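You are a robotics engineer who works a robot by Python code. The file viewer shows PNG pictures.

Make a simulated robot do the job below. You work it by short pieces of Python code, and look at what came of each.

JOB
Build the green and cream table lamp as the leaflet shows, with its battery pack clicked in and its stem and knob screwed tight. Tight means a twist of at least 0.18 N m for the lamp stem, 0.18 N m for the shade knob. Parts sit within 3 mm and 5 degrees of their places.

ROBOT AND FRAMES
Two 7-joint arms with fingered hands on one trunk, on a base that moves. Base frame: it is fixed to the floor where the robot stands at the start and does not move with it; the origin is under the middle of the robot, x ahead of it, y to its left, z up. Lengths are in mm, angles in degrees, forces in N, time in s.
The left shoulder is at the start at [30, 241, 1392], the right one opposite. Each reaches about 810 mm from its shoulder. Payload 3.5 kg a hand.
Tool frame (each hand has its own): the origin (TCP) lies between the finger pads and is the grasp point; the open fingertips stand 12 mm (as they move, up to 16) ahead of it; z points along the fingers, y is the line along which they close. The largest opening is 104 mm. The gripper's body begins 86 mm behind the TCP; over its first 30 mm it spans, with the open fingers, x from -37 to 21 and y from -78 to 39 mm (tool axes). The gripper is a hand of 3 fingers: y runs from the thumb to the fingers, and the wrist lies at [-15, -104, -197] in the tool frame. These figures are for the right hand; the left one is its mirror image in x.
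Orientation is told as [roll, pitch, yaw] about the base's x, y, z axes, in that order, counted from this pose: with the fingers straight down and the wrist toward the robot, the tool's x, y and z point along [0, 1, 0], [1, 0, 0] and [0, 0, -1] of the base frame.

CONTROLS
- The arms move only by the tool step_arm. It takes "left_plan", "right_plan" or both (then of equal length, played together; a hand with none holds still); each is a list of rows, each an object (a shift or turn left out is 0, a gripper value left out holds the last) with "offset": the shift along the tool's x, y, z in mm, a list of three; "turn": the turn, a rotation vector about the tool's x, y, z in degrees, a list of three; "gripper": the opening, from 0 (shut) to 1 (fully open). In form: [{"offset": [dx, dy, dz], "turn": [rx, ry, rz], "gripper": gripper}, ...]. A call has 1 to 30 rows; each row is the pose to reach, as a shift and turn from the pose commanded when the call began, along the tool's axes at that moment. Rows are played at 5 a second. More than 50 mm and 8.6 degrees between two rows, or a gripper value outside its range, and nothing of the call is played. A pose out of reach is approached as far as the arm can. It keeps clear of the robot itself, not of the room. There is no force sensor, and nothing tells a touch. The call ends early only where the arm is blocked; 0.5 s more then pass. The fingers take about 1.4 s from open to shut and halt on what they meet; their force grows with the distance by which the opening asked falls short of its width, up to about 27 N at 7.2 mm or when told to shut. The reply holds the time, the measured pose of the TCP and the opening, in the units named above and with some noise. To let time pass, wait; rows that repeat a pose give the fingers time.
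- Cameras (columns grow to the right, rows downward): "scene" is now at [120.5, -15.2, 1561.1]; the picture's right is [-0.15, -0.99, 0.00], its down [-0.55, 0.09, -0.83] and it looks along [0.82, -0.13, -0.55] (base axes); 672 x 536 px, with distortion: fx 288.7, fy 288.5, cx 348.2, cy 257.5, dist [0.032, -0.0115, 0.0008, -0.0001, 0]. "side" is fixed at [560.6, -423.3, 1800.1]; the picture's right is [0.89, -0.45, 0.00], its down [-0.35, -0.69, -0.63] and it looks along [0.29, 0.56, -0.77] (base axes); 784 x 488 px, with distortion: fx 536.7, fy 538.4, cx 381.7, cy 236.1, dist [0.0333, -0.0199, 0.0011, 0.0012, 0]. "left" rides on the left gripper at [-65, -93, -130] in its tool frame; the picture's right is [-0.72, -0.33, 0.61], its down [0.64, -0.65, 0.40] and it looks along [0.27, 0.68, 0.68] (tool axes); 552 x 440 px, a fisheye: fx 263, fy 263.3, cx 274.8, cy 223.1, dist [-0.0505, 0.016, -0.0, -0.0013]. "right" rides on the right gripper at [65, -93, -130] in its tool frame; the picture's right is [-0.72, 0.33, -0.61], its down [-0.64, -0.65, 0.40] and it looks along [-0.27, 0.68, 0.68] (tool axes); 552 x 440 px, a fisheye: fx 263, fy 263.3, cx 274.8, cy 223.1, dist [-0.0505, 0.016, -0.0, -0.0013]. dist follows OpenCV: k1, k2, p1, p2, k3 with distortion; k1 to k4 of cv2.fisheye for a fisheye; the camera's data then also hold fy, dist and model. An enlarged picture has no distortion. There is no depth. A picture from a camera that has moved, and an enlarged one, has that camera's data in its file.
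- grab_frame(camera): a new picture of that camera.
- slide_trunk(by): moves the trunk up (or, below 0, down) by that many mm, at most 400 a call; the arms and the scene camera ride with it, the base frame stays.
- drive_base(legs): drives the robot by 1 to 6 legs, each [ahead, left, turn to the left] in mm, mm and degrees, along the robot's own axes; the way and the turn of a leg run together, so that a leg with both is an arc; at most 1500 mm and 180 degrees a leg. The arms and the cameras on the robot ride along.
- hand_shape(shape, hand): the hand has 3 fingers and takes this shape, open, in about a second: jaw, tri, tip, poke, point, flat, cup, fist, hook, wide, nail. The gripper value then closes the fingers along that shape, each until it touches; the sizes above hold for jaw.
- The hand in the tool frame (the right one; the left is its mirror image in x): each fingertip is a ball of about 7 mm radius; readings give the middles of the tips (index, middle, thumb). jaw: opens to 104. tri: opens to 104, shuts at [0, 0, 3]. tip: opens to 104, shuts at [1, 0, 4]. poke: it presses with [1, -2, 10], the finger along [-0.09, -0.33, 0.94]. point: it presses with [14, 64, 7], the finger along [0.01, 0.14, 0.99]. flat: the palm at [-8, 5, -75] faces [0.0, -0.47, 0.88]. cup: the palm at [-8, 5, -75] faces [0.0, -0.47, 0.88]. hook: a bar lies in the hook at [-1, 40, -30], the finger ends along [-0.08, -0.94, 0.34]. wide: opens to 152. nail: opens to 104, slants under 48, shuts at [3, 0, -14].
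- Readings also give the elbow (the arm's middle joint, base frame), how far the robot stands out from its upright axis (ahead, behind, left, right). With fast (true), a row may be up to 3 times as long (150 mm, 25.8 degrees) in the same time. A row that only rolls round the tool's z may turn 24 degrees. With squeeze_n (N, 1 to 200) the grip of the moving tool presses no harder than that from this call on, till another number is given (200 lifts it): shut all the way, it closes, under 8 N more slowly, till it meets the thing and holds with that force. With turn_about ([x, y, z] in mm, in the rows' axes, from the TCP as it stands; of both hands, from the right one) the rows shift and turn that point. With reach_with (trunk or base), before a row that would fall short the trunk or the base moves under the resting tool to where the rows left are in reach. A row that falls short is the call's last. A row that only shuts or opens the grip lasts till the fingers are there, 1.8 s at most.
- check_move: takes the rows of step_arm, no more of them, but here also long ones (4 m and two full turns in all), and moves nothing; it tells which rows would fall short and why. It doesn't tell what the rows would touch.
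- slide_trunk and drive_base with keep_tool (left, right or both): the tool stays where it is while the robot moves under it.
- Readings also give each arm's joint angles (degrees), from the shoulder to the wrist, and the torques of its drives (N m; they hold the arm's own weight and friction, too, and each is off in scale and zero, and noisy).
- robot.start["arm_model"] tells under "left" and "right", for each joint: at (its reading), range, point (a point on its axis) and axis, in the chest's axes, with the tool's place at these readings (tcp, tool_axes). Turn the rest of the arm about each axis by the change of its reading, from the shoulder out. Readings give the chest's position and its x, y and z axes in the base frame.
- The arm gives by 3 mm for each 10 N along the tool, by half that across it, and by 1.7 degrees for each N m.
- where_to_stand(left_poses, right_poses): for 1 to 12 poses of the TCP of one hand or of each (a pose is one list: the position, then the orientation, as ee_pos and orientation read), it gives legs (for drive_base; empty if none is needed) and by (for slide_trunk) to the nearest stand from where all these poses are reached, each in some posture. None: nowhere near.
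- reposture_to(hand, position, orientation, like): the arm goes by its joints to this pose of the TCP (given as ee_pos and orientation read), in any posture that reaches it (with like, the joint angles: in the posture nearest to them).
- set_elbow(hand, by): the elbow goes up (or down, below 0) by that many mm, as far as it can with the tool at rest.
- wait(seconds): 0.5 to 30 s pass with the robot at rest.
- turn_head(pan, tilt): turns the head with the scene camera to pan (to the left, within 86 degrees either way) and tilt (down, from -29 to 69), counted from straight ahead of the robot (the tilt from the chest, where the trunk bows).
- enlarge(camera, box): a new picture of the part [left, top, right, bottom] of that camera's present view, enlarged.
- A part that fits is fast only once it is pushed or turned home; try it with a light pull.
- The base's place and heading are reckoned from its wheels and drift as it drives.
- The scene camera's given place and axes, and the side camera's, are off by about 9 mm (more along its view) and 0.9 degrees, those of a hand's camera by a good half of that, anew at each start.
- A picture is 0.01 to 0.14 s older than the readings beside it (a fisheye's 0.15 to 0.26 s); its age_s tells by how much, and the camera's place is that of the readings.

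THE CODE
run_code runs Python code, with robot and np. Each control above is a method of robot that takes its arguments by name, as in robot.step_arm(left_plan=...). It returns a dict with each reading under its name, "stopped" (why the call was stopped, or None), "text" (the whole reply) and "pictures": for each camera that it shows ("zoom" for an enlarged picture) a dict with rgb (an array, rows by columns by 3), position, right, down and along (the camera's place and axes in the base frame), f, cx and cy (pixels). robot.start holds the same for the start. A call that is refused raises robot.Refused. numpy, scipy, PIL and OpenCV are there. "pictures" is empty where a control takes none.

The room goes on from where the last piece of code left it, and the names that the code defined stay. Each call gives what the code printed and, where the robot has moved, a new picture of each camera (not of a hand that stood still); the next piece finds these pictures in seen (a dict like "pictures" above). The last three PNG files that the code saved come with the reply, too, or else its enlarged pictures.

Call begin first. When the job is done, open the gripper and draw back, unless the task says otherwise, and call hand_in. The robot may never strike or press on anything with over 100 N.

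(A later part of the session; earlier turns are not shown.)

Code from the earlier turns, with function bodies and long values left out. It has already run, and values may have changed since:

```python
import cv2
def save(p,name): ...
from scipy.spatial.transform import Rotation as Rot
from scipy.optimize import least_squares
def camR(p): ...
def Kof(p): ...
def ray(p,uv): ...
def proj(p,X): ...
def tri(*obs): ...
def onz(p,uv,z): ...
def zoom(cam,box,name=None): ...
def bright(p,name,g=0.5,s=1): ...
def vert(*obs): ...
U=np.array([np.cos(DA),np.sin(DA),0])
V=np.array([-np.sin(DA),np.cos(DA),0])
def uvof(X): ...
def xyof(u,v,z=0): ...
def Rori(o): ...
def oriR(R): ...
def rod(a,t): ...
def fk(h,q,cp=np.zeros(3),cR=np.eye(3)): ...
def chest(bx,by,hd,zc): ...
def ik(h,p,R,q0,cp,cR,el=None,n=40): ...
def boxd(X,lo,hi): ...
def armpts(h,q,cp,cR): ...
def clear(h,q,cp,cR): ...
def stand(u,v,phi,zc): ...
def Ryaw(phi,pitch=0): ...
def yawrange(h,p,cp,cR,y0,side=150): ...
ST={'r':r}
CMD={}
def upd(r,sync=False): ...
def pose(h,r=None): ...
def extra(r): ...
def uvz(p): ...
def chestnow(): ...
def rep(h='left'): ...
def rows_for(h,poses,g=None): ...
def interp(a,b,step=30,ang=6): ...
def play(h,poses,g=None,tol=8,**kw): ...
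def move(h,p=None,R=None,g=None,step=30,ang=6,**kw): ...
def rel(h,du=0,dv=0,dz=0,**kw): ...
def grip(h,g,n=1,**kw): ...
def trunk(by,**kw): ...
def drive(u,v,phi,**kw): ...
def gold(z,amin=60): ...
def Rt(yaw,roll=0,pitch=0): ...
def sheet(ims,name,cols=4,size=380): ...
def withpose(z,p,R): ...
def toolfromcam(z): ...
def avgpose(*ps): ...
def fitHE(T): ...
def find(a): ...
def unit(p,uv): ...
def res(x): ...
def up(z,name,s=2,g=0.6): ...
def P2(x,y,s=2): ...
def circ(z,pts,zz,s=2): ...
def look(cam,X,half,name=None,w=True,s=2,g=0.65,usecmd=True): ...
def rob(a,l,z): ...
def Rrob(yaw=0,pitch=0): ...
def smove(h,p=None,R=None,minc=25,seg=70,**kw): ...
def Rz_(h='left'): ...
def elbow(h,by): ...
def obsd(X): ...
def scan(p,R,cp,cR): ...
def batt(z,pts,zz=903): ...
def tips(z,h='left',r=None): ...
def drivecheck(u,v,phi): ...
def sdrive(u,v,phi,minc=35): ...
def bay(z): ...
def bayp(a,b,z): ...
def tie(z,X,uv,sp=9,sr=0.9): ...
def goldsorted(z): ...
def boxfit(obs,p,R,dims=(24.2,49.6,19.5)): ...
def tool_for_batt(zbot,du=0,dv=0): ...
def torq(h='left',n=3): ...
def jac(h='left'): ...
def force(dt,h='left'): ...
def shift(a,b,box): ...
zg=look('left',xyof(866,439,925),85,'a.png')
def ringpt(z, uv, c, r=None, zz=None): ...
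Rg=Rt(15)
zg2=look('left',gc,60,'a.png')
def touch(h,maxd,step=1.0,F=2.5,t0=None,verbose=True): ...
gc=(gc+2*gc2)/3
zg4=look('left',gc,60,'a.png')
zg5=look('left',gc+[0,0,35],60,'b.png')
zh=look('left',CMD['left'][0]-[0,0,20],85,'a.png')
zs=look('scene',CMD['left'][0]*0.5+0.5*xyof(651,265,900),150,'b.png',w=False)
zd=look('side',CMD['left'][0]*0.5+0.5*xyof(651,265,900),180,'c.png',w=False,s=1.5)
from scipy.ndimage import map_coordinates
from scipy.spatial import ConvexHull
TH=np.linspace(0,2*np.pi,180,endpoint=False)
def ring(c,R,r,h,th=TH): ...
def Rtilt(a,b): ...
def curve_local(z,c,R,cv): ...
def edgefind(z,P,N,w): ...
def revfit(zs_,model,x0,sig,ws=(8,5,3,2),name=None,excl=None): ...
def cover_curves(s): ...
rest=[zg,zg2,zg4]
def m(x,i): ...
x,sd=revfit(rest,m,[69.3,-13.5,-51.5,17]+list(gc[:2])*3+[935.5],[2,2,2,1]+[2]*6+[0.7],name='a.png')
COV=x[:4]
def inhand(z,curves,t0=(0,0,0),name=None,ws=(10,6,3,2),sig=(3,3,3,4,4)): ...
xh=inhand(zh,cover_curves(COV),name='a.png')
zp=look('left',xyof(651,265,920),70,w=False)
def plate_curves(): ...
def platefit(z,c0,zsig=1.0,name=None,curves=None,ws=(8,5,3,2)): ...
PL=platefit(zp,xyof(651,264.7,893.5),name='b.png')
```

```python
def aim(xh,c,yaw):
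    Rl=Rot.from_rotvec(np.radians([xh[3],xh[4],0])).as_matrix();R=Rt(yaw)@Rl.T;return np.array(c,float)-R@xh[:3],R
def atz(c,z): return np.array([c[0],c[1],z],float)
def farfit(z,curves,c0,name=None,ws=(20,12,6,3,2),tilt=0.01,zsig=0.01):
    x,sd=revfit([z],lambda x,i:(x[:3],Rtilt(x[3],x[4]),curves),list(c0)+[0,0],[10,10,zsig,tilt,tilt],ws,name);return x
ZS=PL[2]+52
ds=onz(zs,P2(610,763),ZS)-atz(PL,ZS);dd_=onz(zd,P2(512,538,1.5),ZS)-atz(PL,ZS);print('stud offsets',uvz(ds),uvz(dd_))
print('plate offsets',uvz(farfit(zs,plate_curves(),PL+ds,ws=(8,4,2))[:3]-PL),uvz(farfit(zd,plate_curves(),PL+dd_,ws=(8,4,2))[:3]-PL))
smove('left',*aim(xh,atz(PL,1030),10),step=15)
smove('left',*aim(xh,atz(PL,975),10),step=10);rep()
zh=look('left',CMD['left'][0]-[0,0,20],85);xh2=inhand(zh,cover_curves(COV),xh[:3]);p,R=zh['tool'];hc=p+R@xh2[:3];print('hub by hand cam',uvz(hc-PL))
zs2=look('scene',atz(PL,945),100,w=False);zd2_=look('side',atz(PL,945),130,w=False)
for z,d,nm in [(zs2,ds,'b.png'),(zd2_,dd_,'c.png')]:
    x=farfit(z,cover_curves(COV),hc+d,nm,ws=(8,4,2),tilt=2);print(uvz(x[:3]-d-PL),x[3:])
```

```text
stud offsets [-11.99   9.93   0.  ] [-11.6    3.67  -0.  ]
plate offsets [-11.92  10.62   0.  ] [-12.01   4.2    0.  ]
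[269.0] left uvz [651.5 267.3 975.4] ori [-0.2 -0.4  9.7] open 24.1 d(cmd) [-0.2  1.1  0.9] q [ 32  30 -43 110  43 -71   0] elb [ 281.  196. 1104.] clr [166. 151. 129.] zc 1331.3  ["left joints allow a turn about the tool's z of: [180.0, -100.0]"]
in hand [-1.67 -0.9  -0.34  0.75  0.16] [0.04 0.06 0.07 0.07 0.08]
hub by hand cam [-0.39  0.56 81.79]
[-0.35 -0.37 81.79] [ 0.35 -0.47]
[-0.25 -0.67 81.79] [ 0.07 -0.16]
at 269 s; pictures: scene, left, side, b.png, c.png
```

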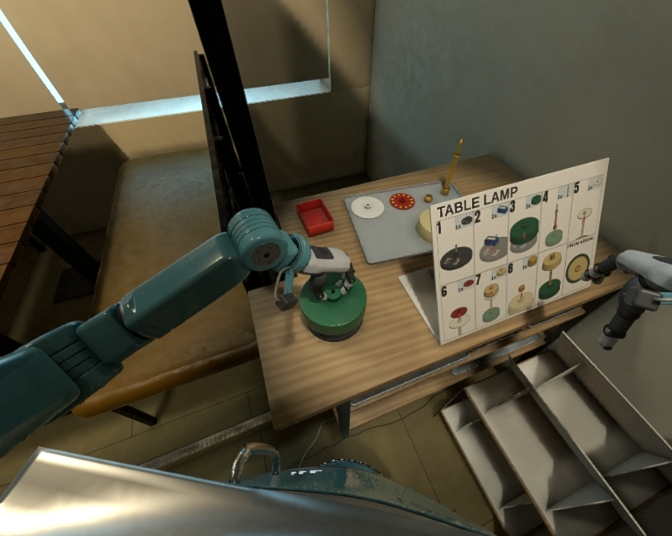

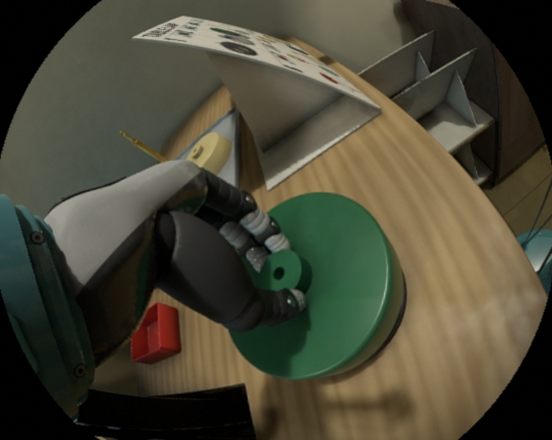

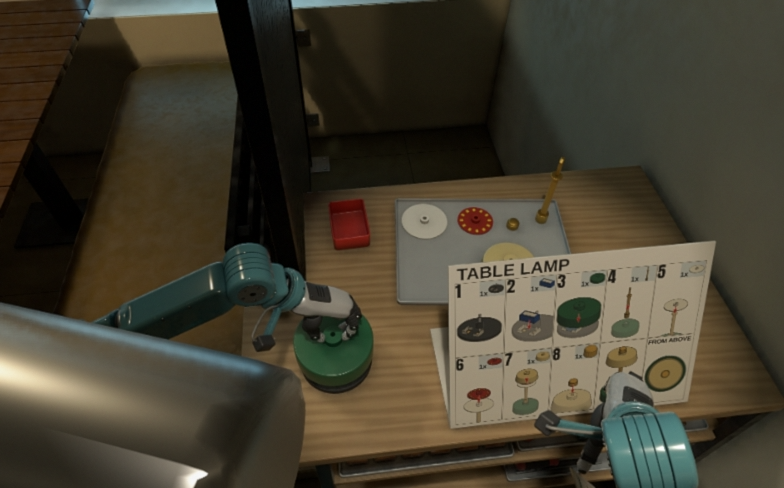

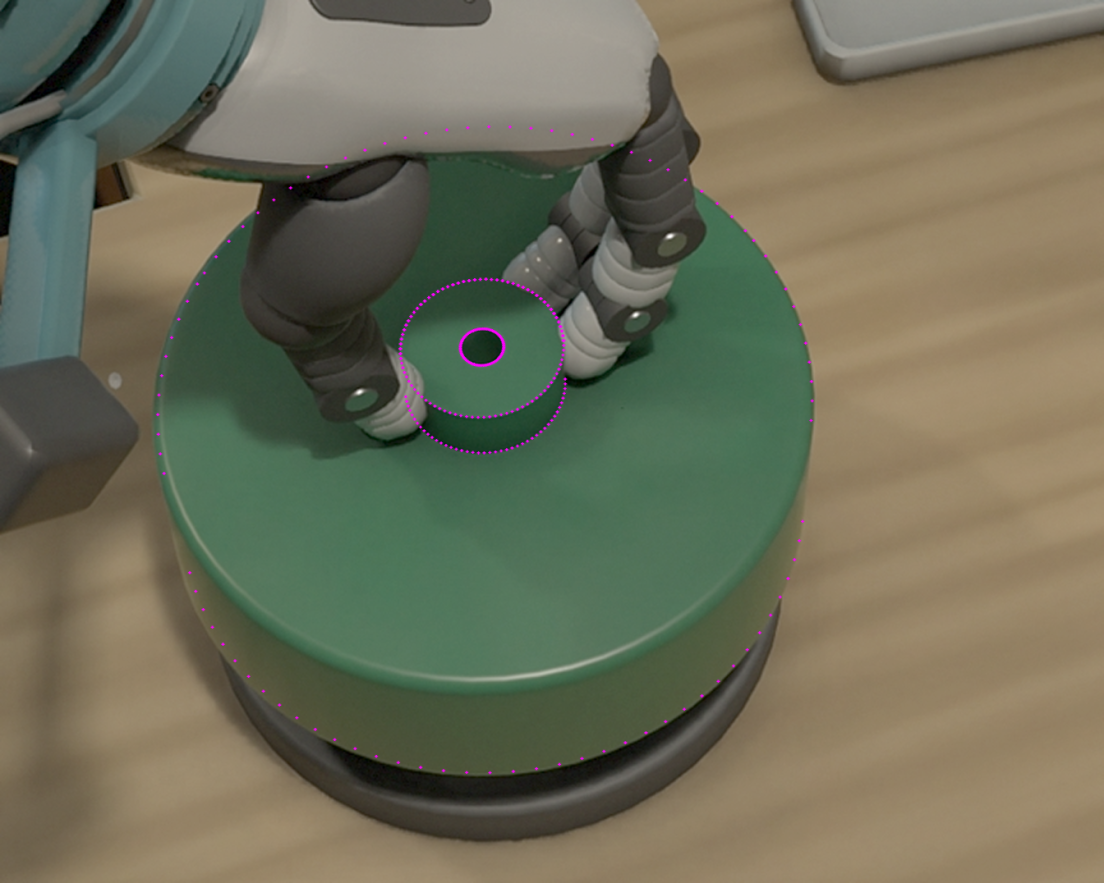

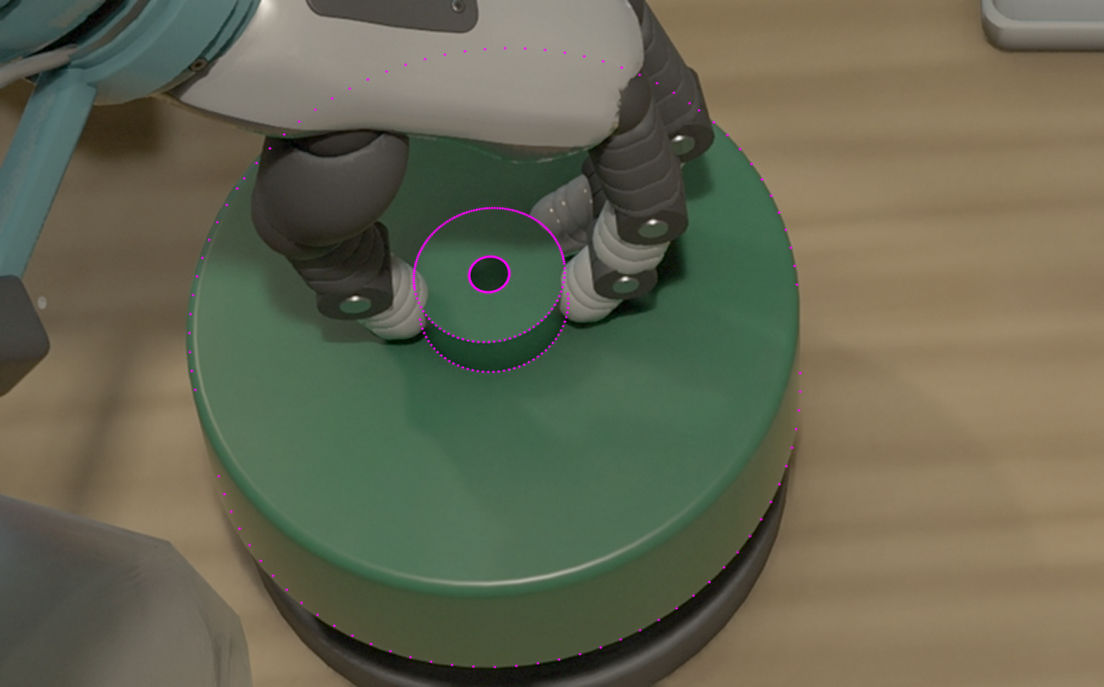

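```python
rel('left',0.35,0.0,-3,step=2)
print(touch('left',44,step=2,F=4.5));rep()
zh=look('left',CMD['left'][0]-[0,0,20],85,'a.png')
zs2=look('scene',atz(PL,925),100,'b.png',w=False)
```

```text
969.5 [652.6 267.  970.1] [-0.3 -0.   0.1]
   967.5 [652.3 265.2 967.5] [-0.1  0.1 -0. ]
   965.5 [650.6 268.2 964.9] [-0.1  0.2 -0.1]
   963.5 [650.6 267.9 961.4] [-0.  -0.1 -0. ]
   961.5 [650.8 266.  962.1] [-0.2  0.  -0.1]
   959.5 [651.4 265.9 958.2] [-0.1  0.   0. ]
   957.5 [650.6 266.3 956.9] [-0.1  0.1 -0. ]
   955.5 [650.6 266.6 955.1] [ 0.   0.1 -0.3]
   953.5 [651.  266.5 952.4] [-0.1  0.1  0. ]
   951.5 [650.4 266.9 950.7] [ 0.1  0.2 -0.3]
   949.5 [650.9 266.7 949. ] [-0.2  0.2  0. ]
   947.5 [651.1 267.  947.1] [-0.1  0.2  0. ]
   945.5 [651.1 267.3 945.3] [-0.1  0.2 -0.1]
   943.5 [651.3 265.9 943.6] [0.7 1.2 0.2]
   941.5 [651.4 266.7 941.1] [ 0.5  2.4 -0.5]
   939.5 [651.7 266.8 939.6] [-1.6  2.9  0.4]
   937.5 [652.6 267.  937.2] [-0.4  3.1  1. ]
   935.5 [652.4 267.5 936.7] [-1.8  3.3  1.3]
   933.5 [651.9 267.1 935.8] [0.1 3.1 3.7]
   931.5 [652.1 267.1 935.6] [-1.1  2.9  7.4]
True
[292.3] left uvz [652.1 267.1 935.6] ori [-0.1 -0.4  9.8] open 23.3 d(cmd) [0.1 1.  4.1] q [ 29  29 -44 105  41 -65  -3] elb [ 280.  186. 1093.] clr [168. 155.  91.] zc 1332.7
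at 293 s; pictures: scene, left, side, a.png, b.png
```

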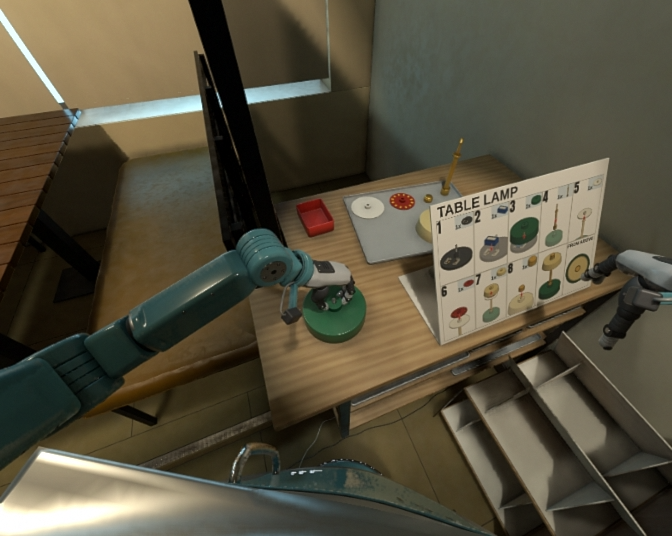

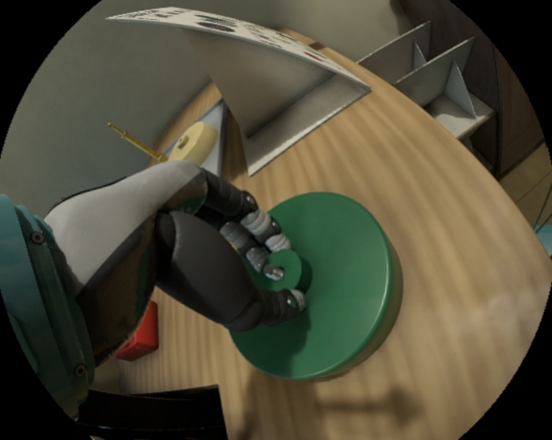

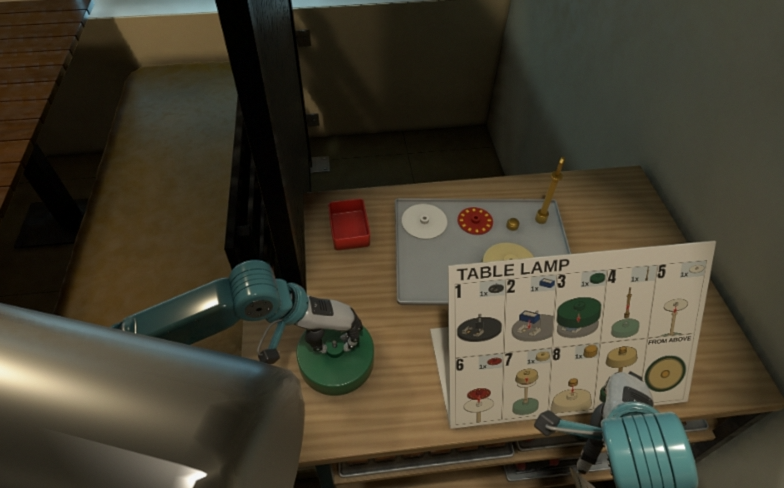

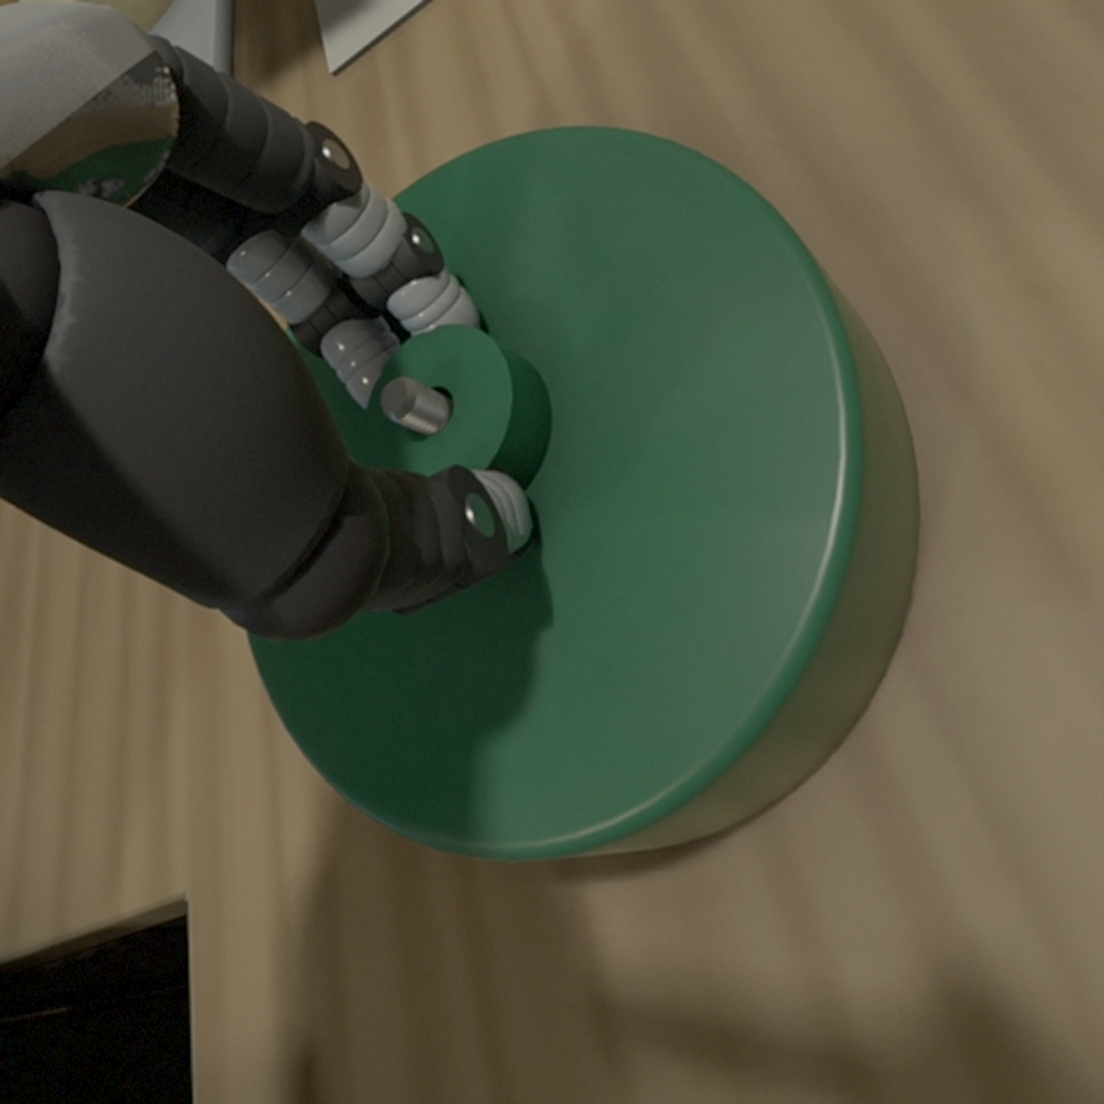

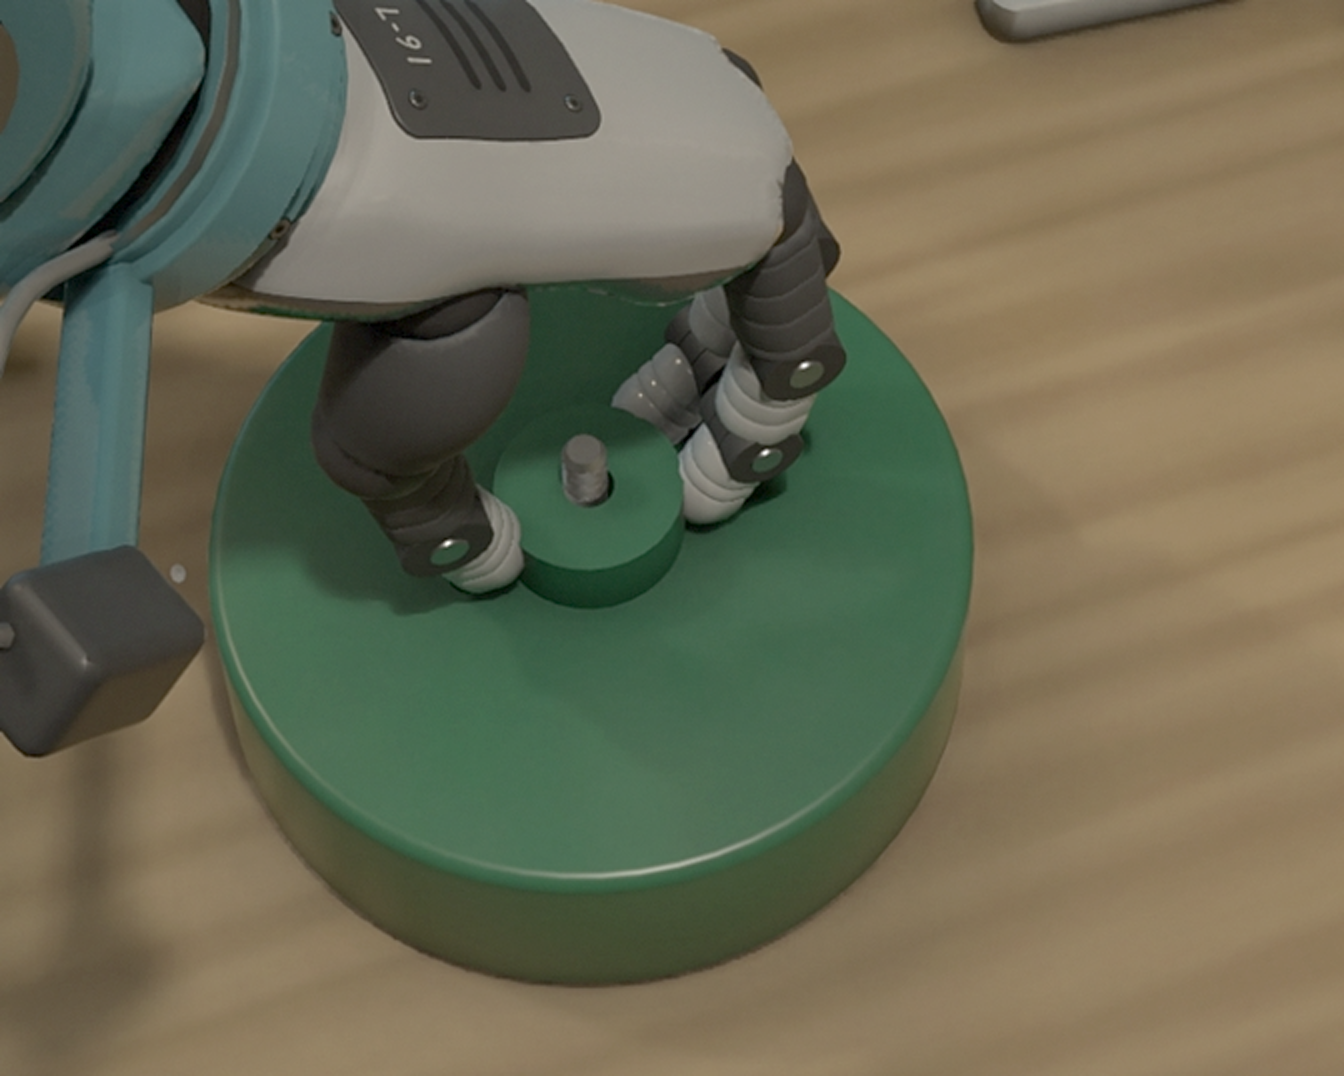

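```python
rel('left',dz=4,step=2,tol=20);grip('left',0.6,2);rel('left',dz=15,step=5);rel('left',dz=45,step=15)
zc1=look('left',atz(PL,925),85)
def coverfit(z,c0,name=None,zsig=0.7):
    cv=cover_curves(COV);cv=[cv[0],cv[1],cv[3]]
    x,sd=revfit([z],lambda x,i:(x[:3],Rtilt(x[3],x[4]),cv),list(c0)+[0,0],[3,3,zsig,1,1],(10,6,3,2),name);print('cover',uvz(x[:3]),x[3:]);return x[:3]
CC=coverfit(zc1,atz(PL,936),'a.png')
def goP(yaw=45):
    smove('left',atz(CMD['left'][0],max(CMD['left'][0][2],1170)))
    trunk(1450-ST['r']['chest position'][2])
    smove('left',rob(440,260,max(1250,CMD['left'][0][2])),Rrob());rep()
    sdrive(620,-158,45);sdrive(738,-145,30)
    smove('left',xyof(990,490,1230),Rt(yaw))
    drive(733,-141,18,keep_tool='left');rep()
goP()
```

```text
cover [650.25 264.54 936.26] [-0.29  0.12]
trunk [425.1, -322.2, 1448.4] None []
[306.4] left uvz [ 511.3  359.3 1287.8] ori [-0.4 -0.4 60.1] open 62.2 d(cmd) [-0.7 -1.1  3. ] q [  48   47  -29  126   48 -103   46] elb [ 221.  250. 1320.] clr [ 89. 352. 443.] zc 1449.5  ["left joints allow a turn about the tool's z of: [210.0, -120.0]"]
base [ 614.45 -158.32] 45.4 None []
base [ 737.06 -143.71] 30.2 None []
base [ 731.97 -140.52] 18.1 None []
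[315.4] left uvz [ 984.4  492.9 1230.4] ori [-0.1 -0.1 45.6] open 61.9 d(cmd) [0. 0. 0.] q [ 11  80  -6 105  55 -70  46] elb [ 625.  388. 1398.] clr [ 46. 210. 385.] zc 1449.9
at 315 s; pictures: scene, right, left, side, a.png
```

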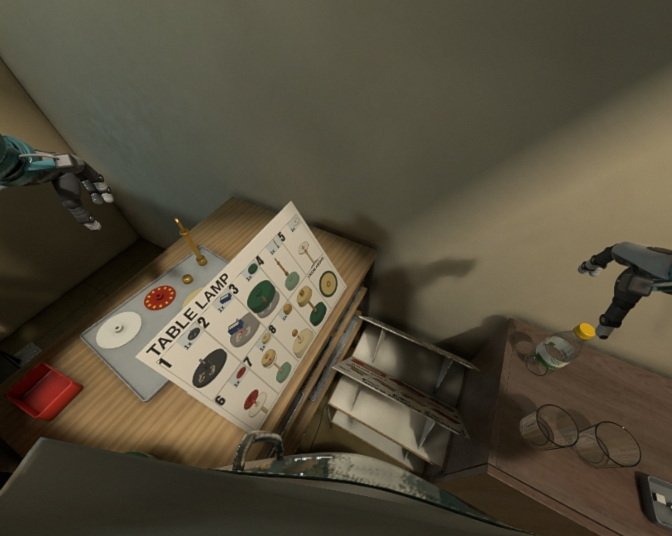

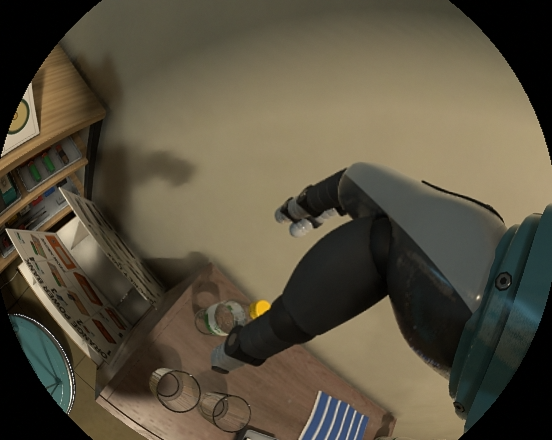

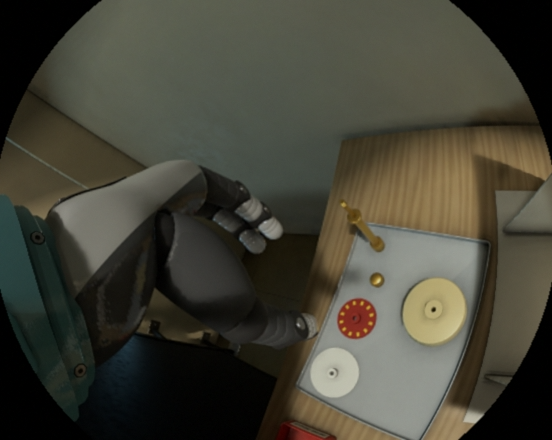

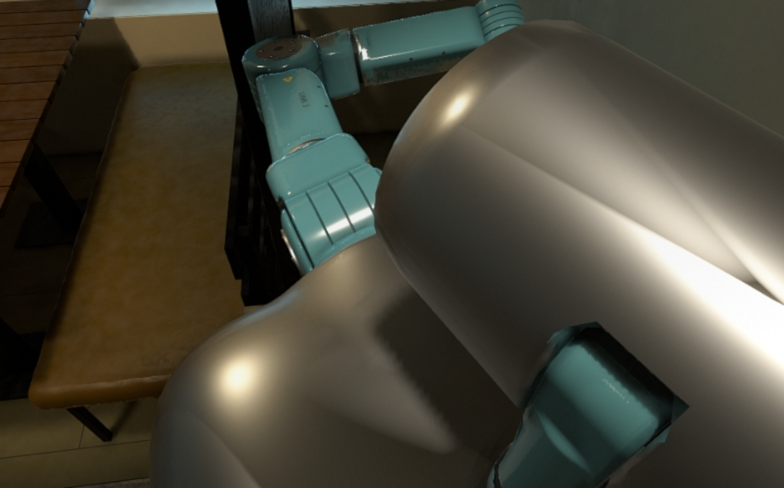

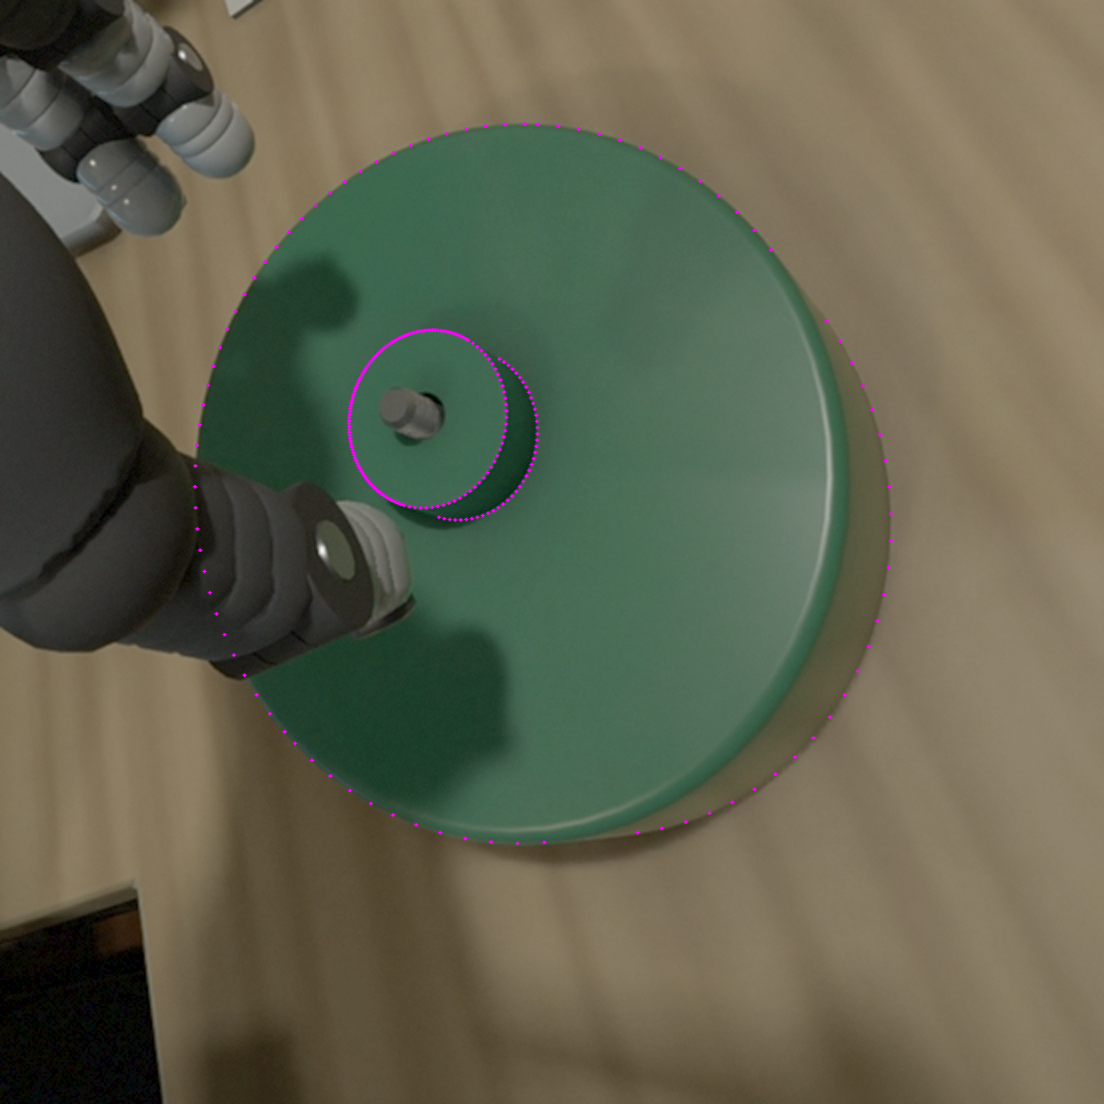

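```python
smove('left',xyof(1040,505,1240),Rt(45))
trunk(-120);rep()
smove('left',xyof(1040,540,1095),Rt(20));rep()
sA=look('left',xyof(1125,552,985),95,'a.png')
smove('left',xyof(1090,530,1100),Rt(55));rep()
sB_=look('left',xyof(1125,552,990),85,'b.png')
```

```text
trunk [650.7, -394.9, 1329.7] None []
[318.3] left uvz [1039.9  506.  1119.9] ori [-0.1  0.  45.2] open 61.9 d(cmd) [0. 0. 0.] q [ 32  62  -9  96  45 -83  34] elb [ 703.  380. 1218.] clr [103. 106. 275.] zc 1329.7  
[320.2] left uvz [1039.3  540.5 1092.8] ori [-0.2  0.1 19.6] open 61.9 d(cmd) [-0.7  0.5 -2.2] q [ 33  62  -8  78  64 -71  -6] elb [ 701.  383. 1221.] clr [103. 106. 248.] zc 1329.8  ["left joints allow a turn about the tool's z of: [50.0, -130.0]"]
[322.9] left uvz [1089.8  530.6 1098.8] ori [ 0.3  0.1 54.7] open 61.9 d(cmd) [-0.2  0.6 -1.2] q [ 46  51 -18  80  32 -84  37] elb [ 766.  366. 1203.] clr [168.  55. 255.] zc 1329.8  ["left joints allow a turn about the tool's z of: [80.0, -80.0]"]
at 323 s; pictures: scene, right, left, side, a.png, b.png
```

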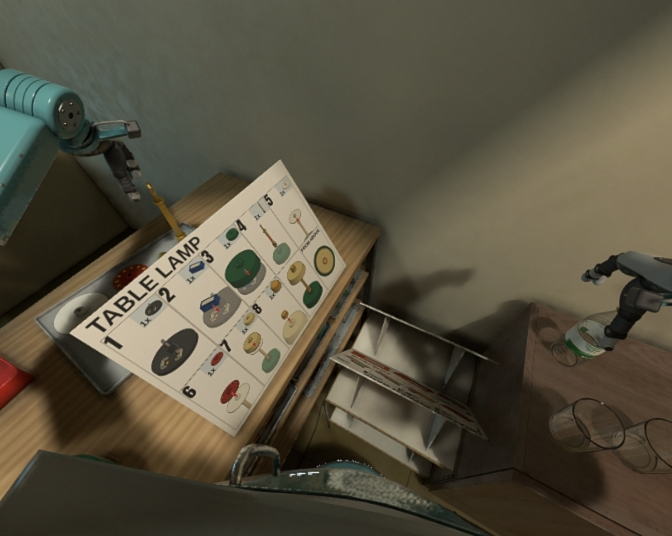

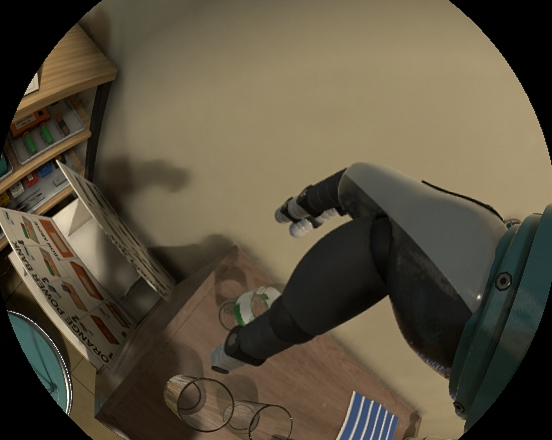

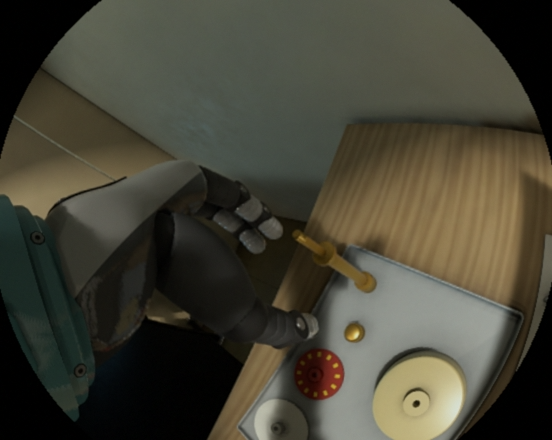

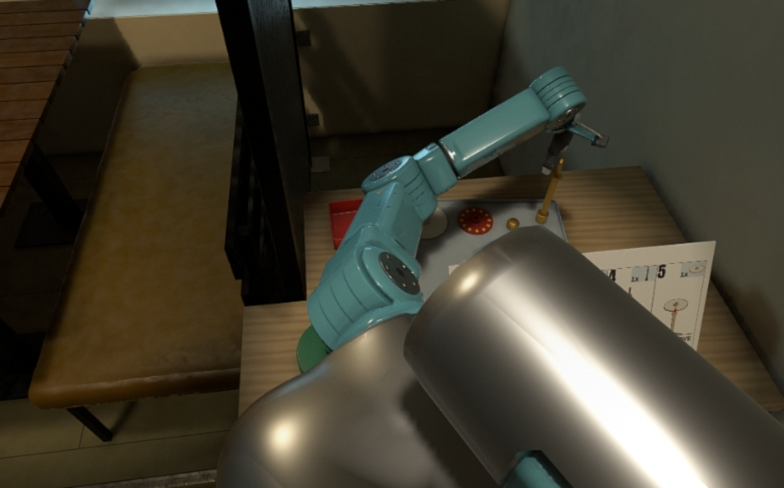

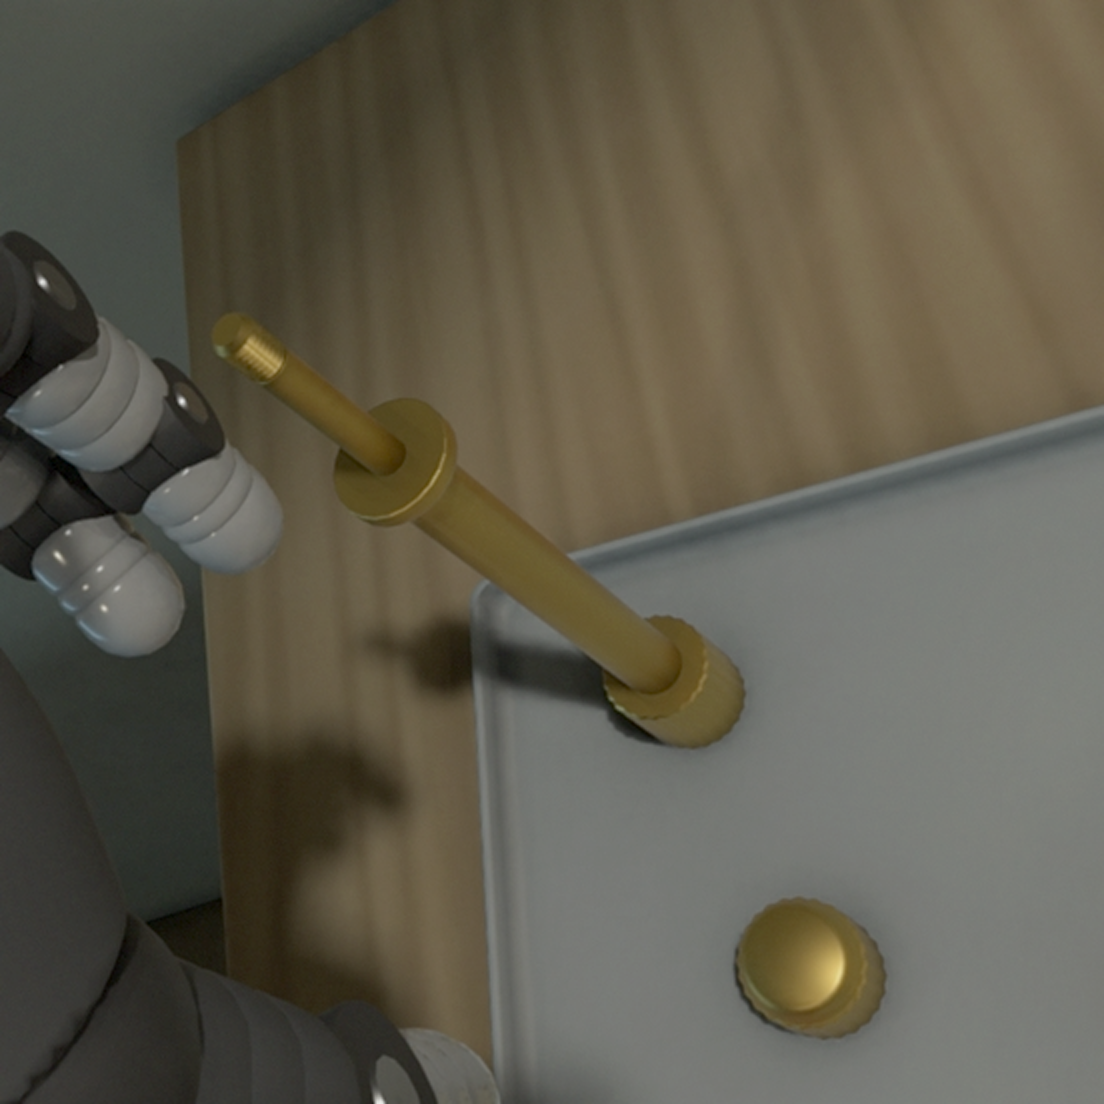

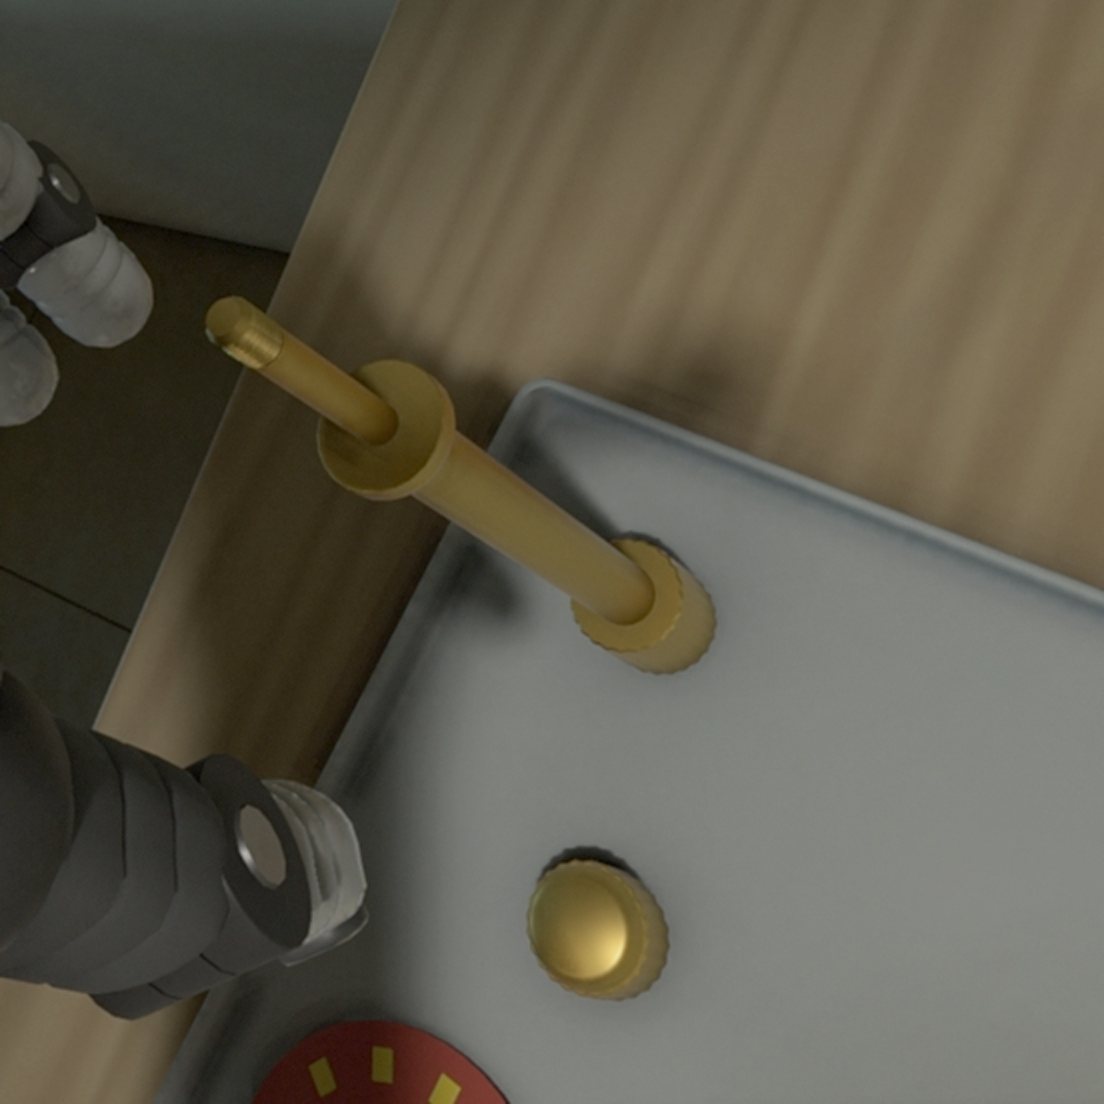

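```python
def rodc(r,h0,h1,n=30): return [(r+0.02*np.sin(np.pi*t),h0+(h1-h0)*t) for t in np.linspace(0,1,n)]
def stem_curves(s):
    top,rc,rr,hk,hb,rk=s
    return [rodc(4,0,top-1,14)+[(3,top)],[(rc-0.5,0),(rc,-0.5),(rc,-3.5),(rc-0.5,-4)],rodc(rr,-4,hk,40),rodc(rk,hk,hb,8)]
c0=tri((sA,P2(391,459)),(sB_,P2(381,425)))[0];print(uvz(c0),uvz(tri((sA,P2(229,333)),(sB_,P2(225,319)))[0]))
x,sd=revfit([sA,sB_],lambda x,i:(x[6:9]+i*x[9:12],np.eye(3),stem_curves(x[:6])),[46.5,12,7,-116,-140,12.3]+list(c0)+[0,0,0],[1.5,.5,.5,2,2,.5,2,2,1.5,.4,.4,.4],name='a.png');print(x,sd)
STEM=x[:6];SC=x[6:9]+x[9:12]/2;print(uvz(SC))
```

```text
[1126.43  554.13 1021.13] [1126.18  554.29 1069.17]
[  47.77   12.19    6.97 -115.84 -139.22   12.83 1250.9   114.16 1022.16   -1.1    -0.81   -0.27] [0.16 0.05 0.04 0.33 0.4  0.06 0.49 0.12 0.56 0.27 0.2  0.15]
[1126.54  554.28 1022.02]
at 323 s; pictures: a.png
```

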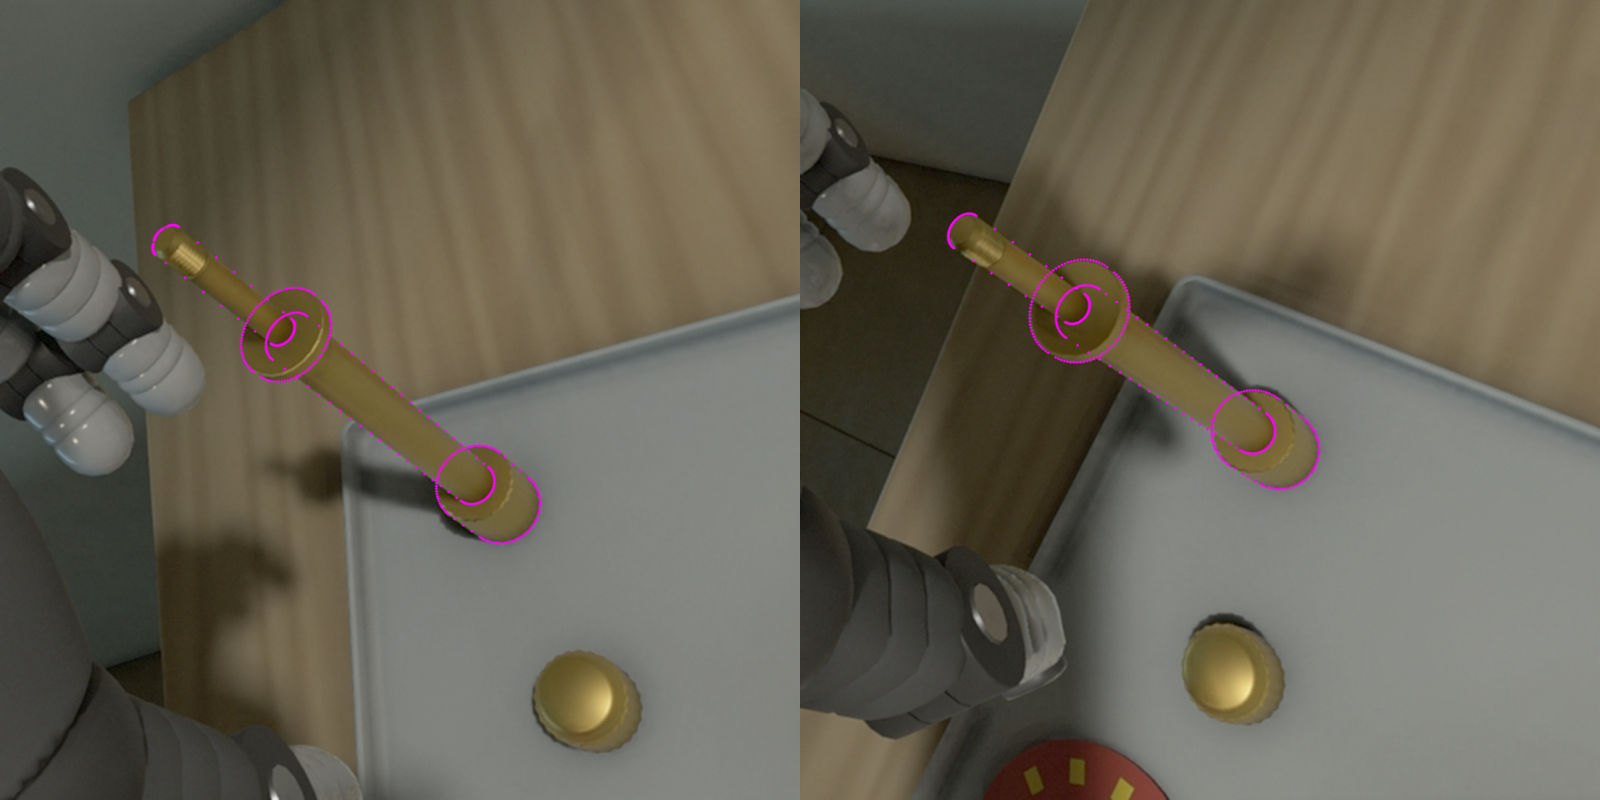

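```python
elbow('left',50)
Rs=Rt(42);ps=atz(SC,0)-Rs@[-0.5,0.5,0]
smove('left',ps+[0,0,1100],Rs,step=15);rep()
smove('left',ps+[0,0,1045],Rs,step=10);rep()
s1=look('left',atz(SC,1010),70)
x,sd=revfit([s1],lambda x,i:(x,np.eye(3),stem_curves(STEM)),SC,[2,2,0.5],name='a.png');print(uvz(x),(x-s1['tool'][0])@s1['tool'][1])
```

```text
[324.4] left uvz [1089.9  530.9 1098.8] ori [ 0.1  0.1 54.8] open 61.9 d(cmd) [-0.1  0.9 -1.2] q [ 57  62 -43  80  44 -76  47] elb [ 749.  384. 1253.] clr [140.  99. 254.] zc 1329.5  
[325.4] left uvz [1126.5  555.5 1098.6] ori [-0.1  0.1 41.7] open 61.9 d(cmd) [ 0.6  1.2 -1.4] q [ 64  54 -43  62  50 -67  23] elb [ 788.  381. 1254.] clr [180.  82. 255.] zc 1329.4  ["left joints allow a turn about the tool's z of: [40.0, -70.0]"]
[327.2] left uvz [1126.2  553.3 1041.8] ori [-0.1  0.  41.8] open 61.9 d(cmd) [ 0.4 -1.  -3.2] q [ 58  53 -43  60  49 -60  25] elb [ 787.  371. 1234.] clr [180.  66. 198.] zc 1329.4  ["left joints allow a turn about the tool's z of: [40.0, -60.0]"]
[1126.5   553.76 1021.78] [ 0.56  0.69 20.27]
at 328 s; pictures: scene, left, side, a.png
```

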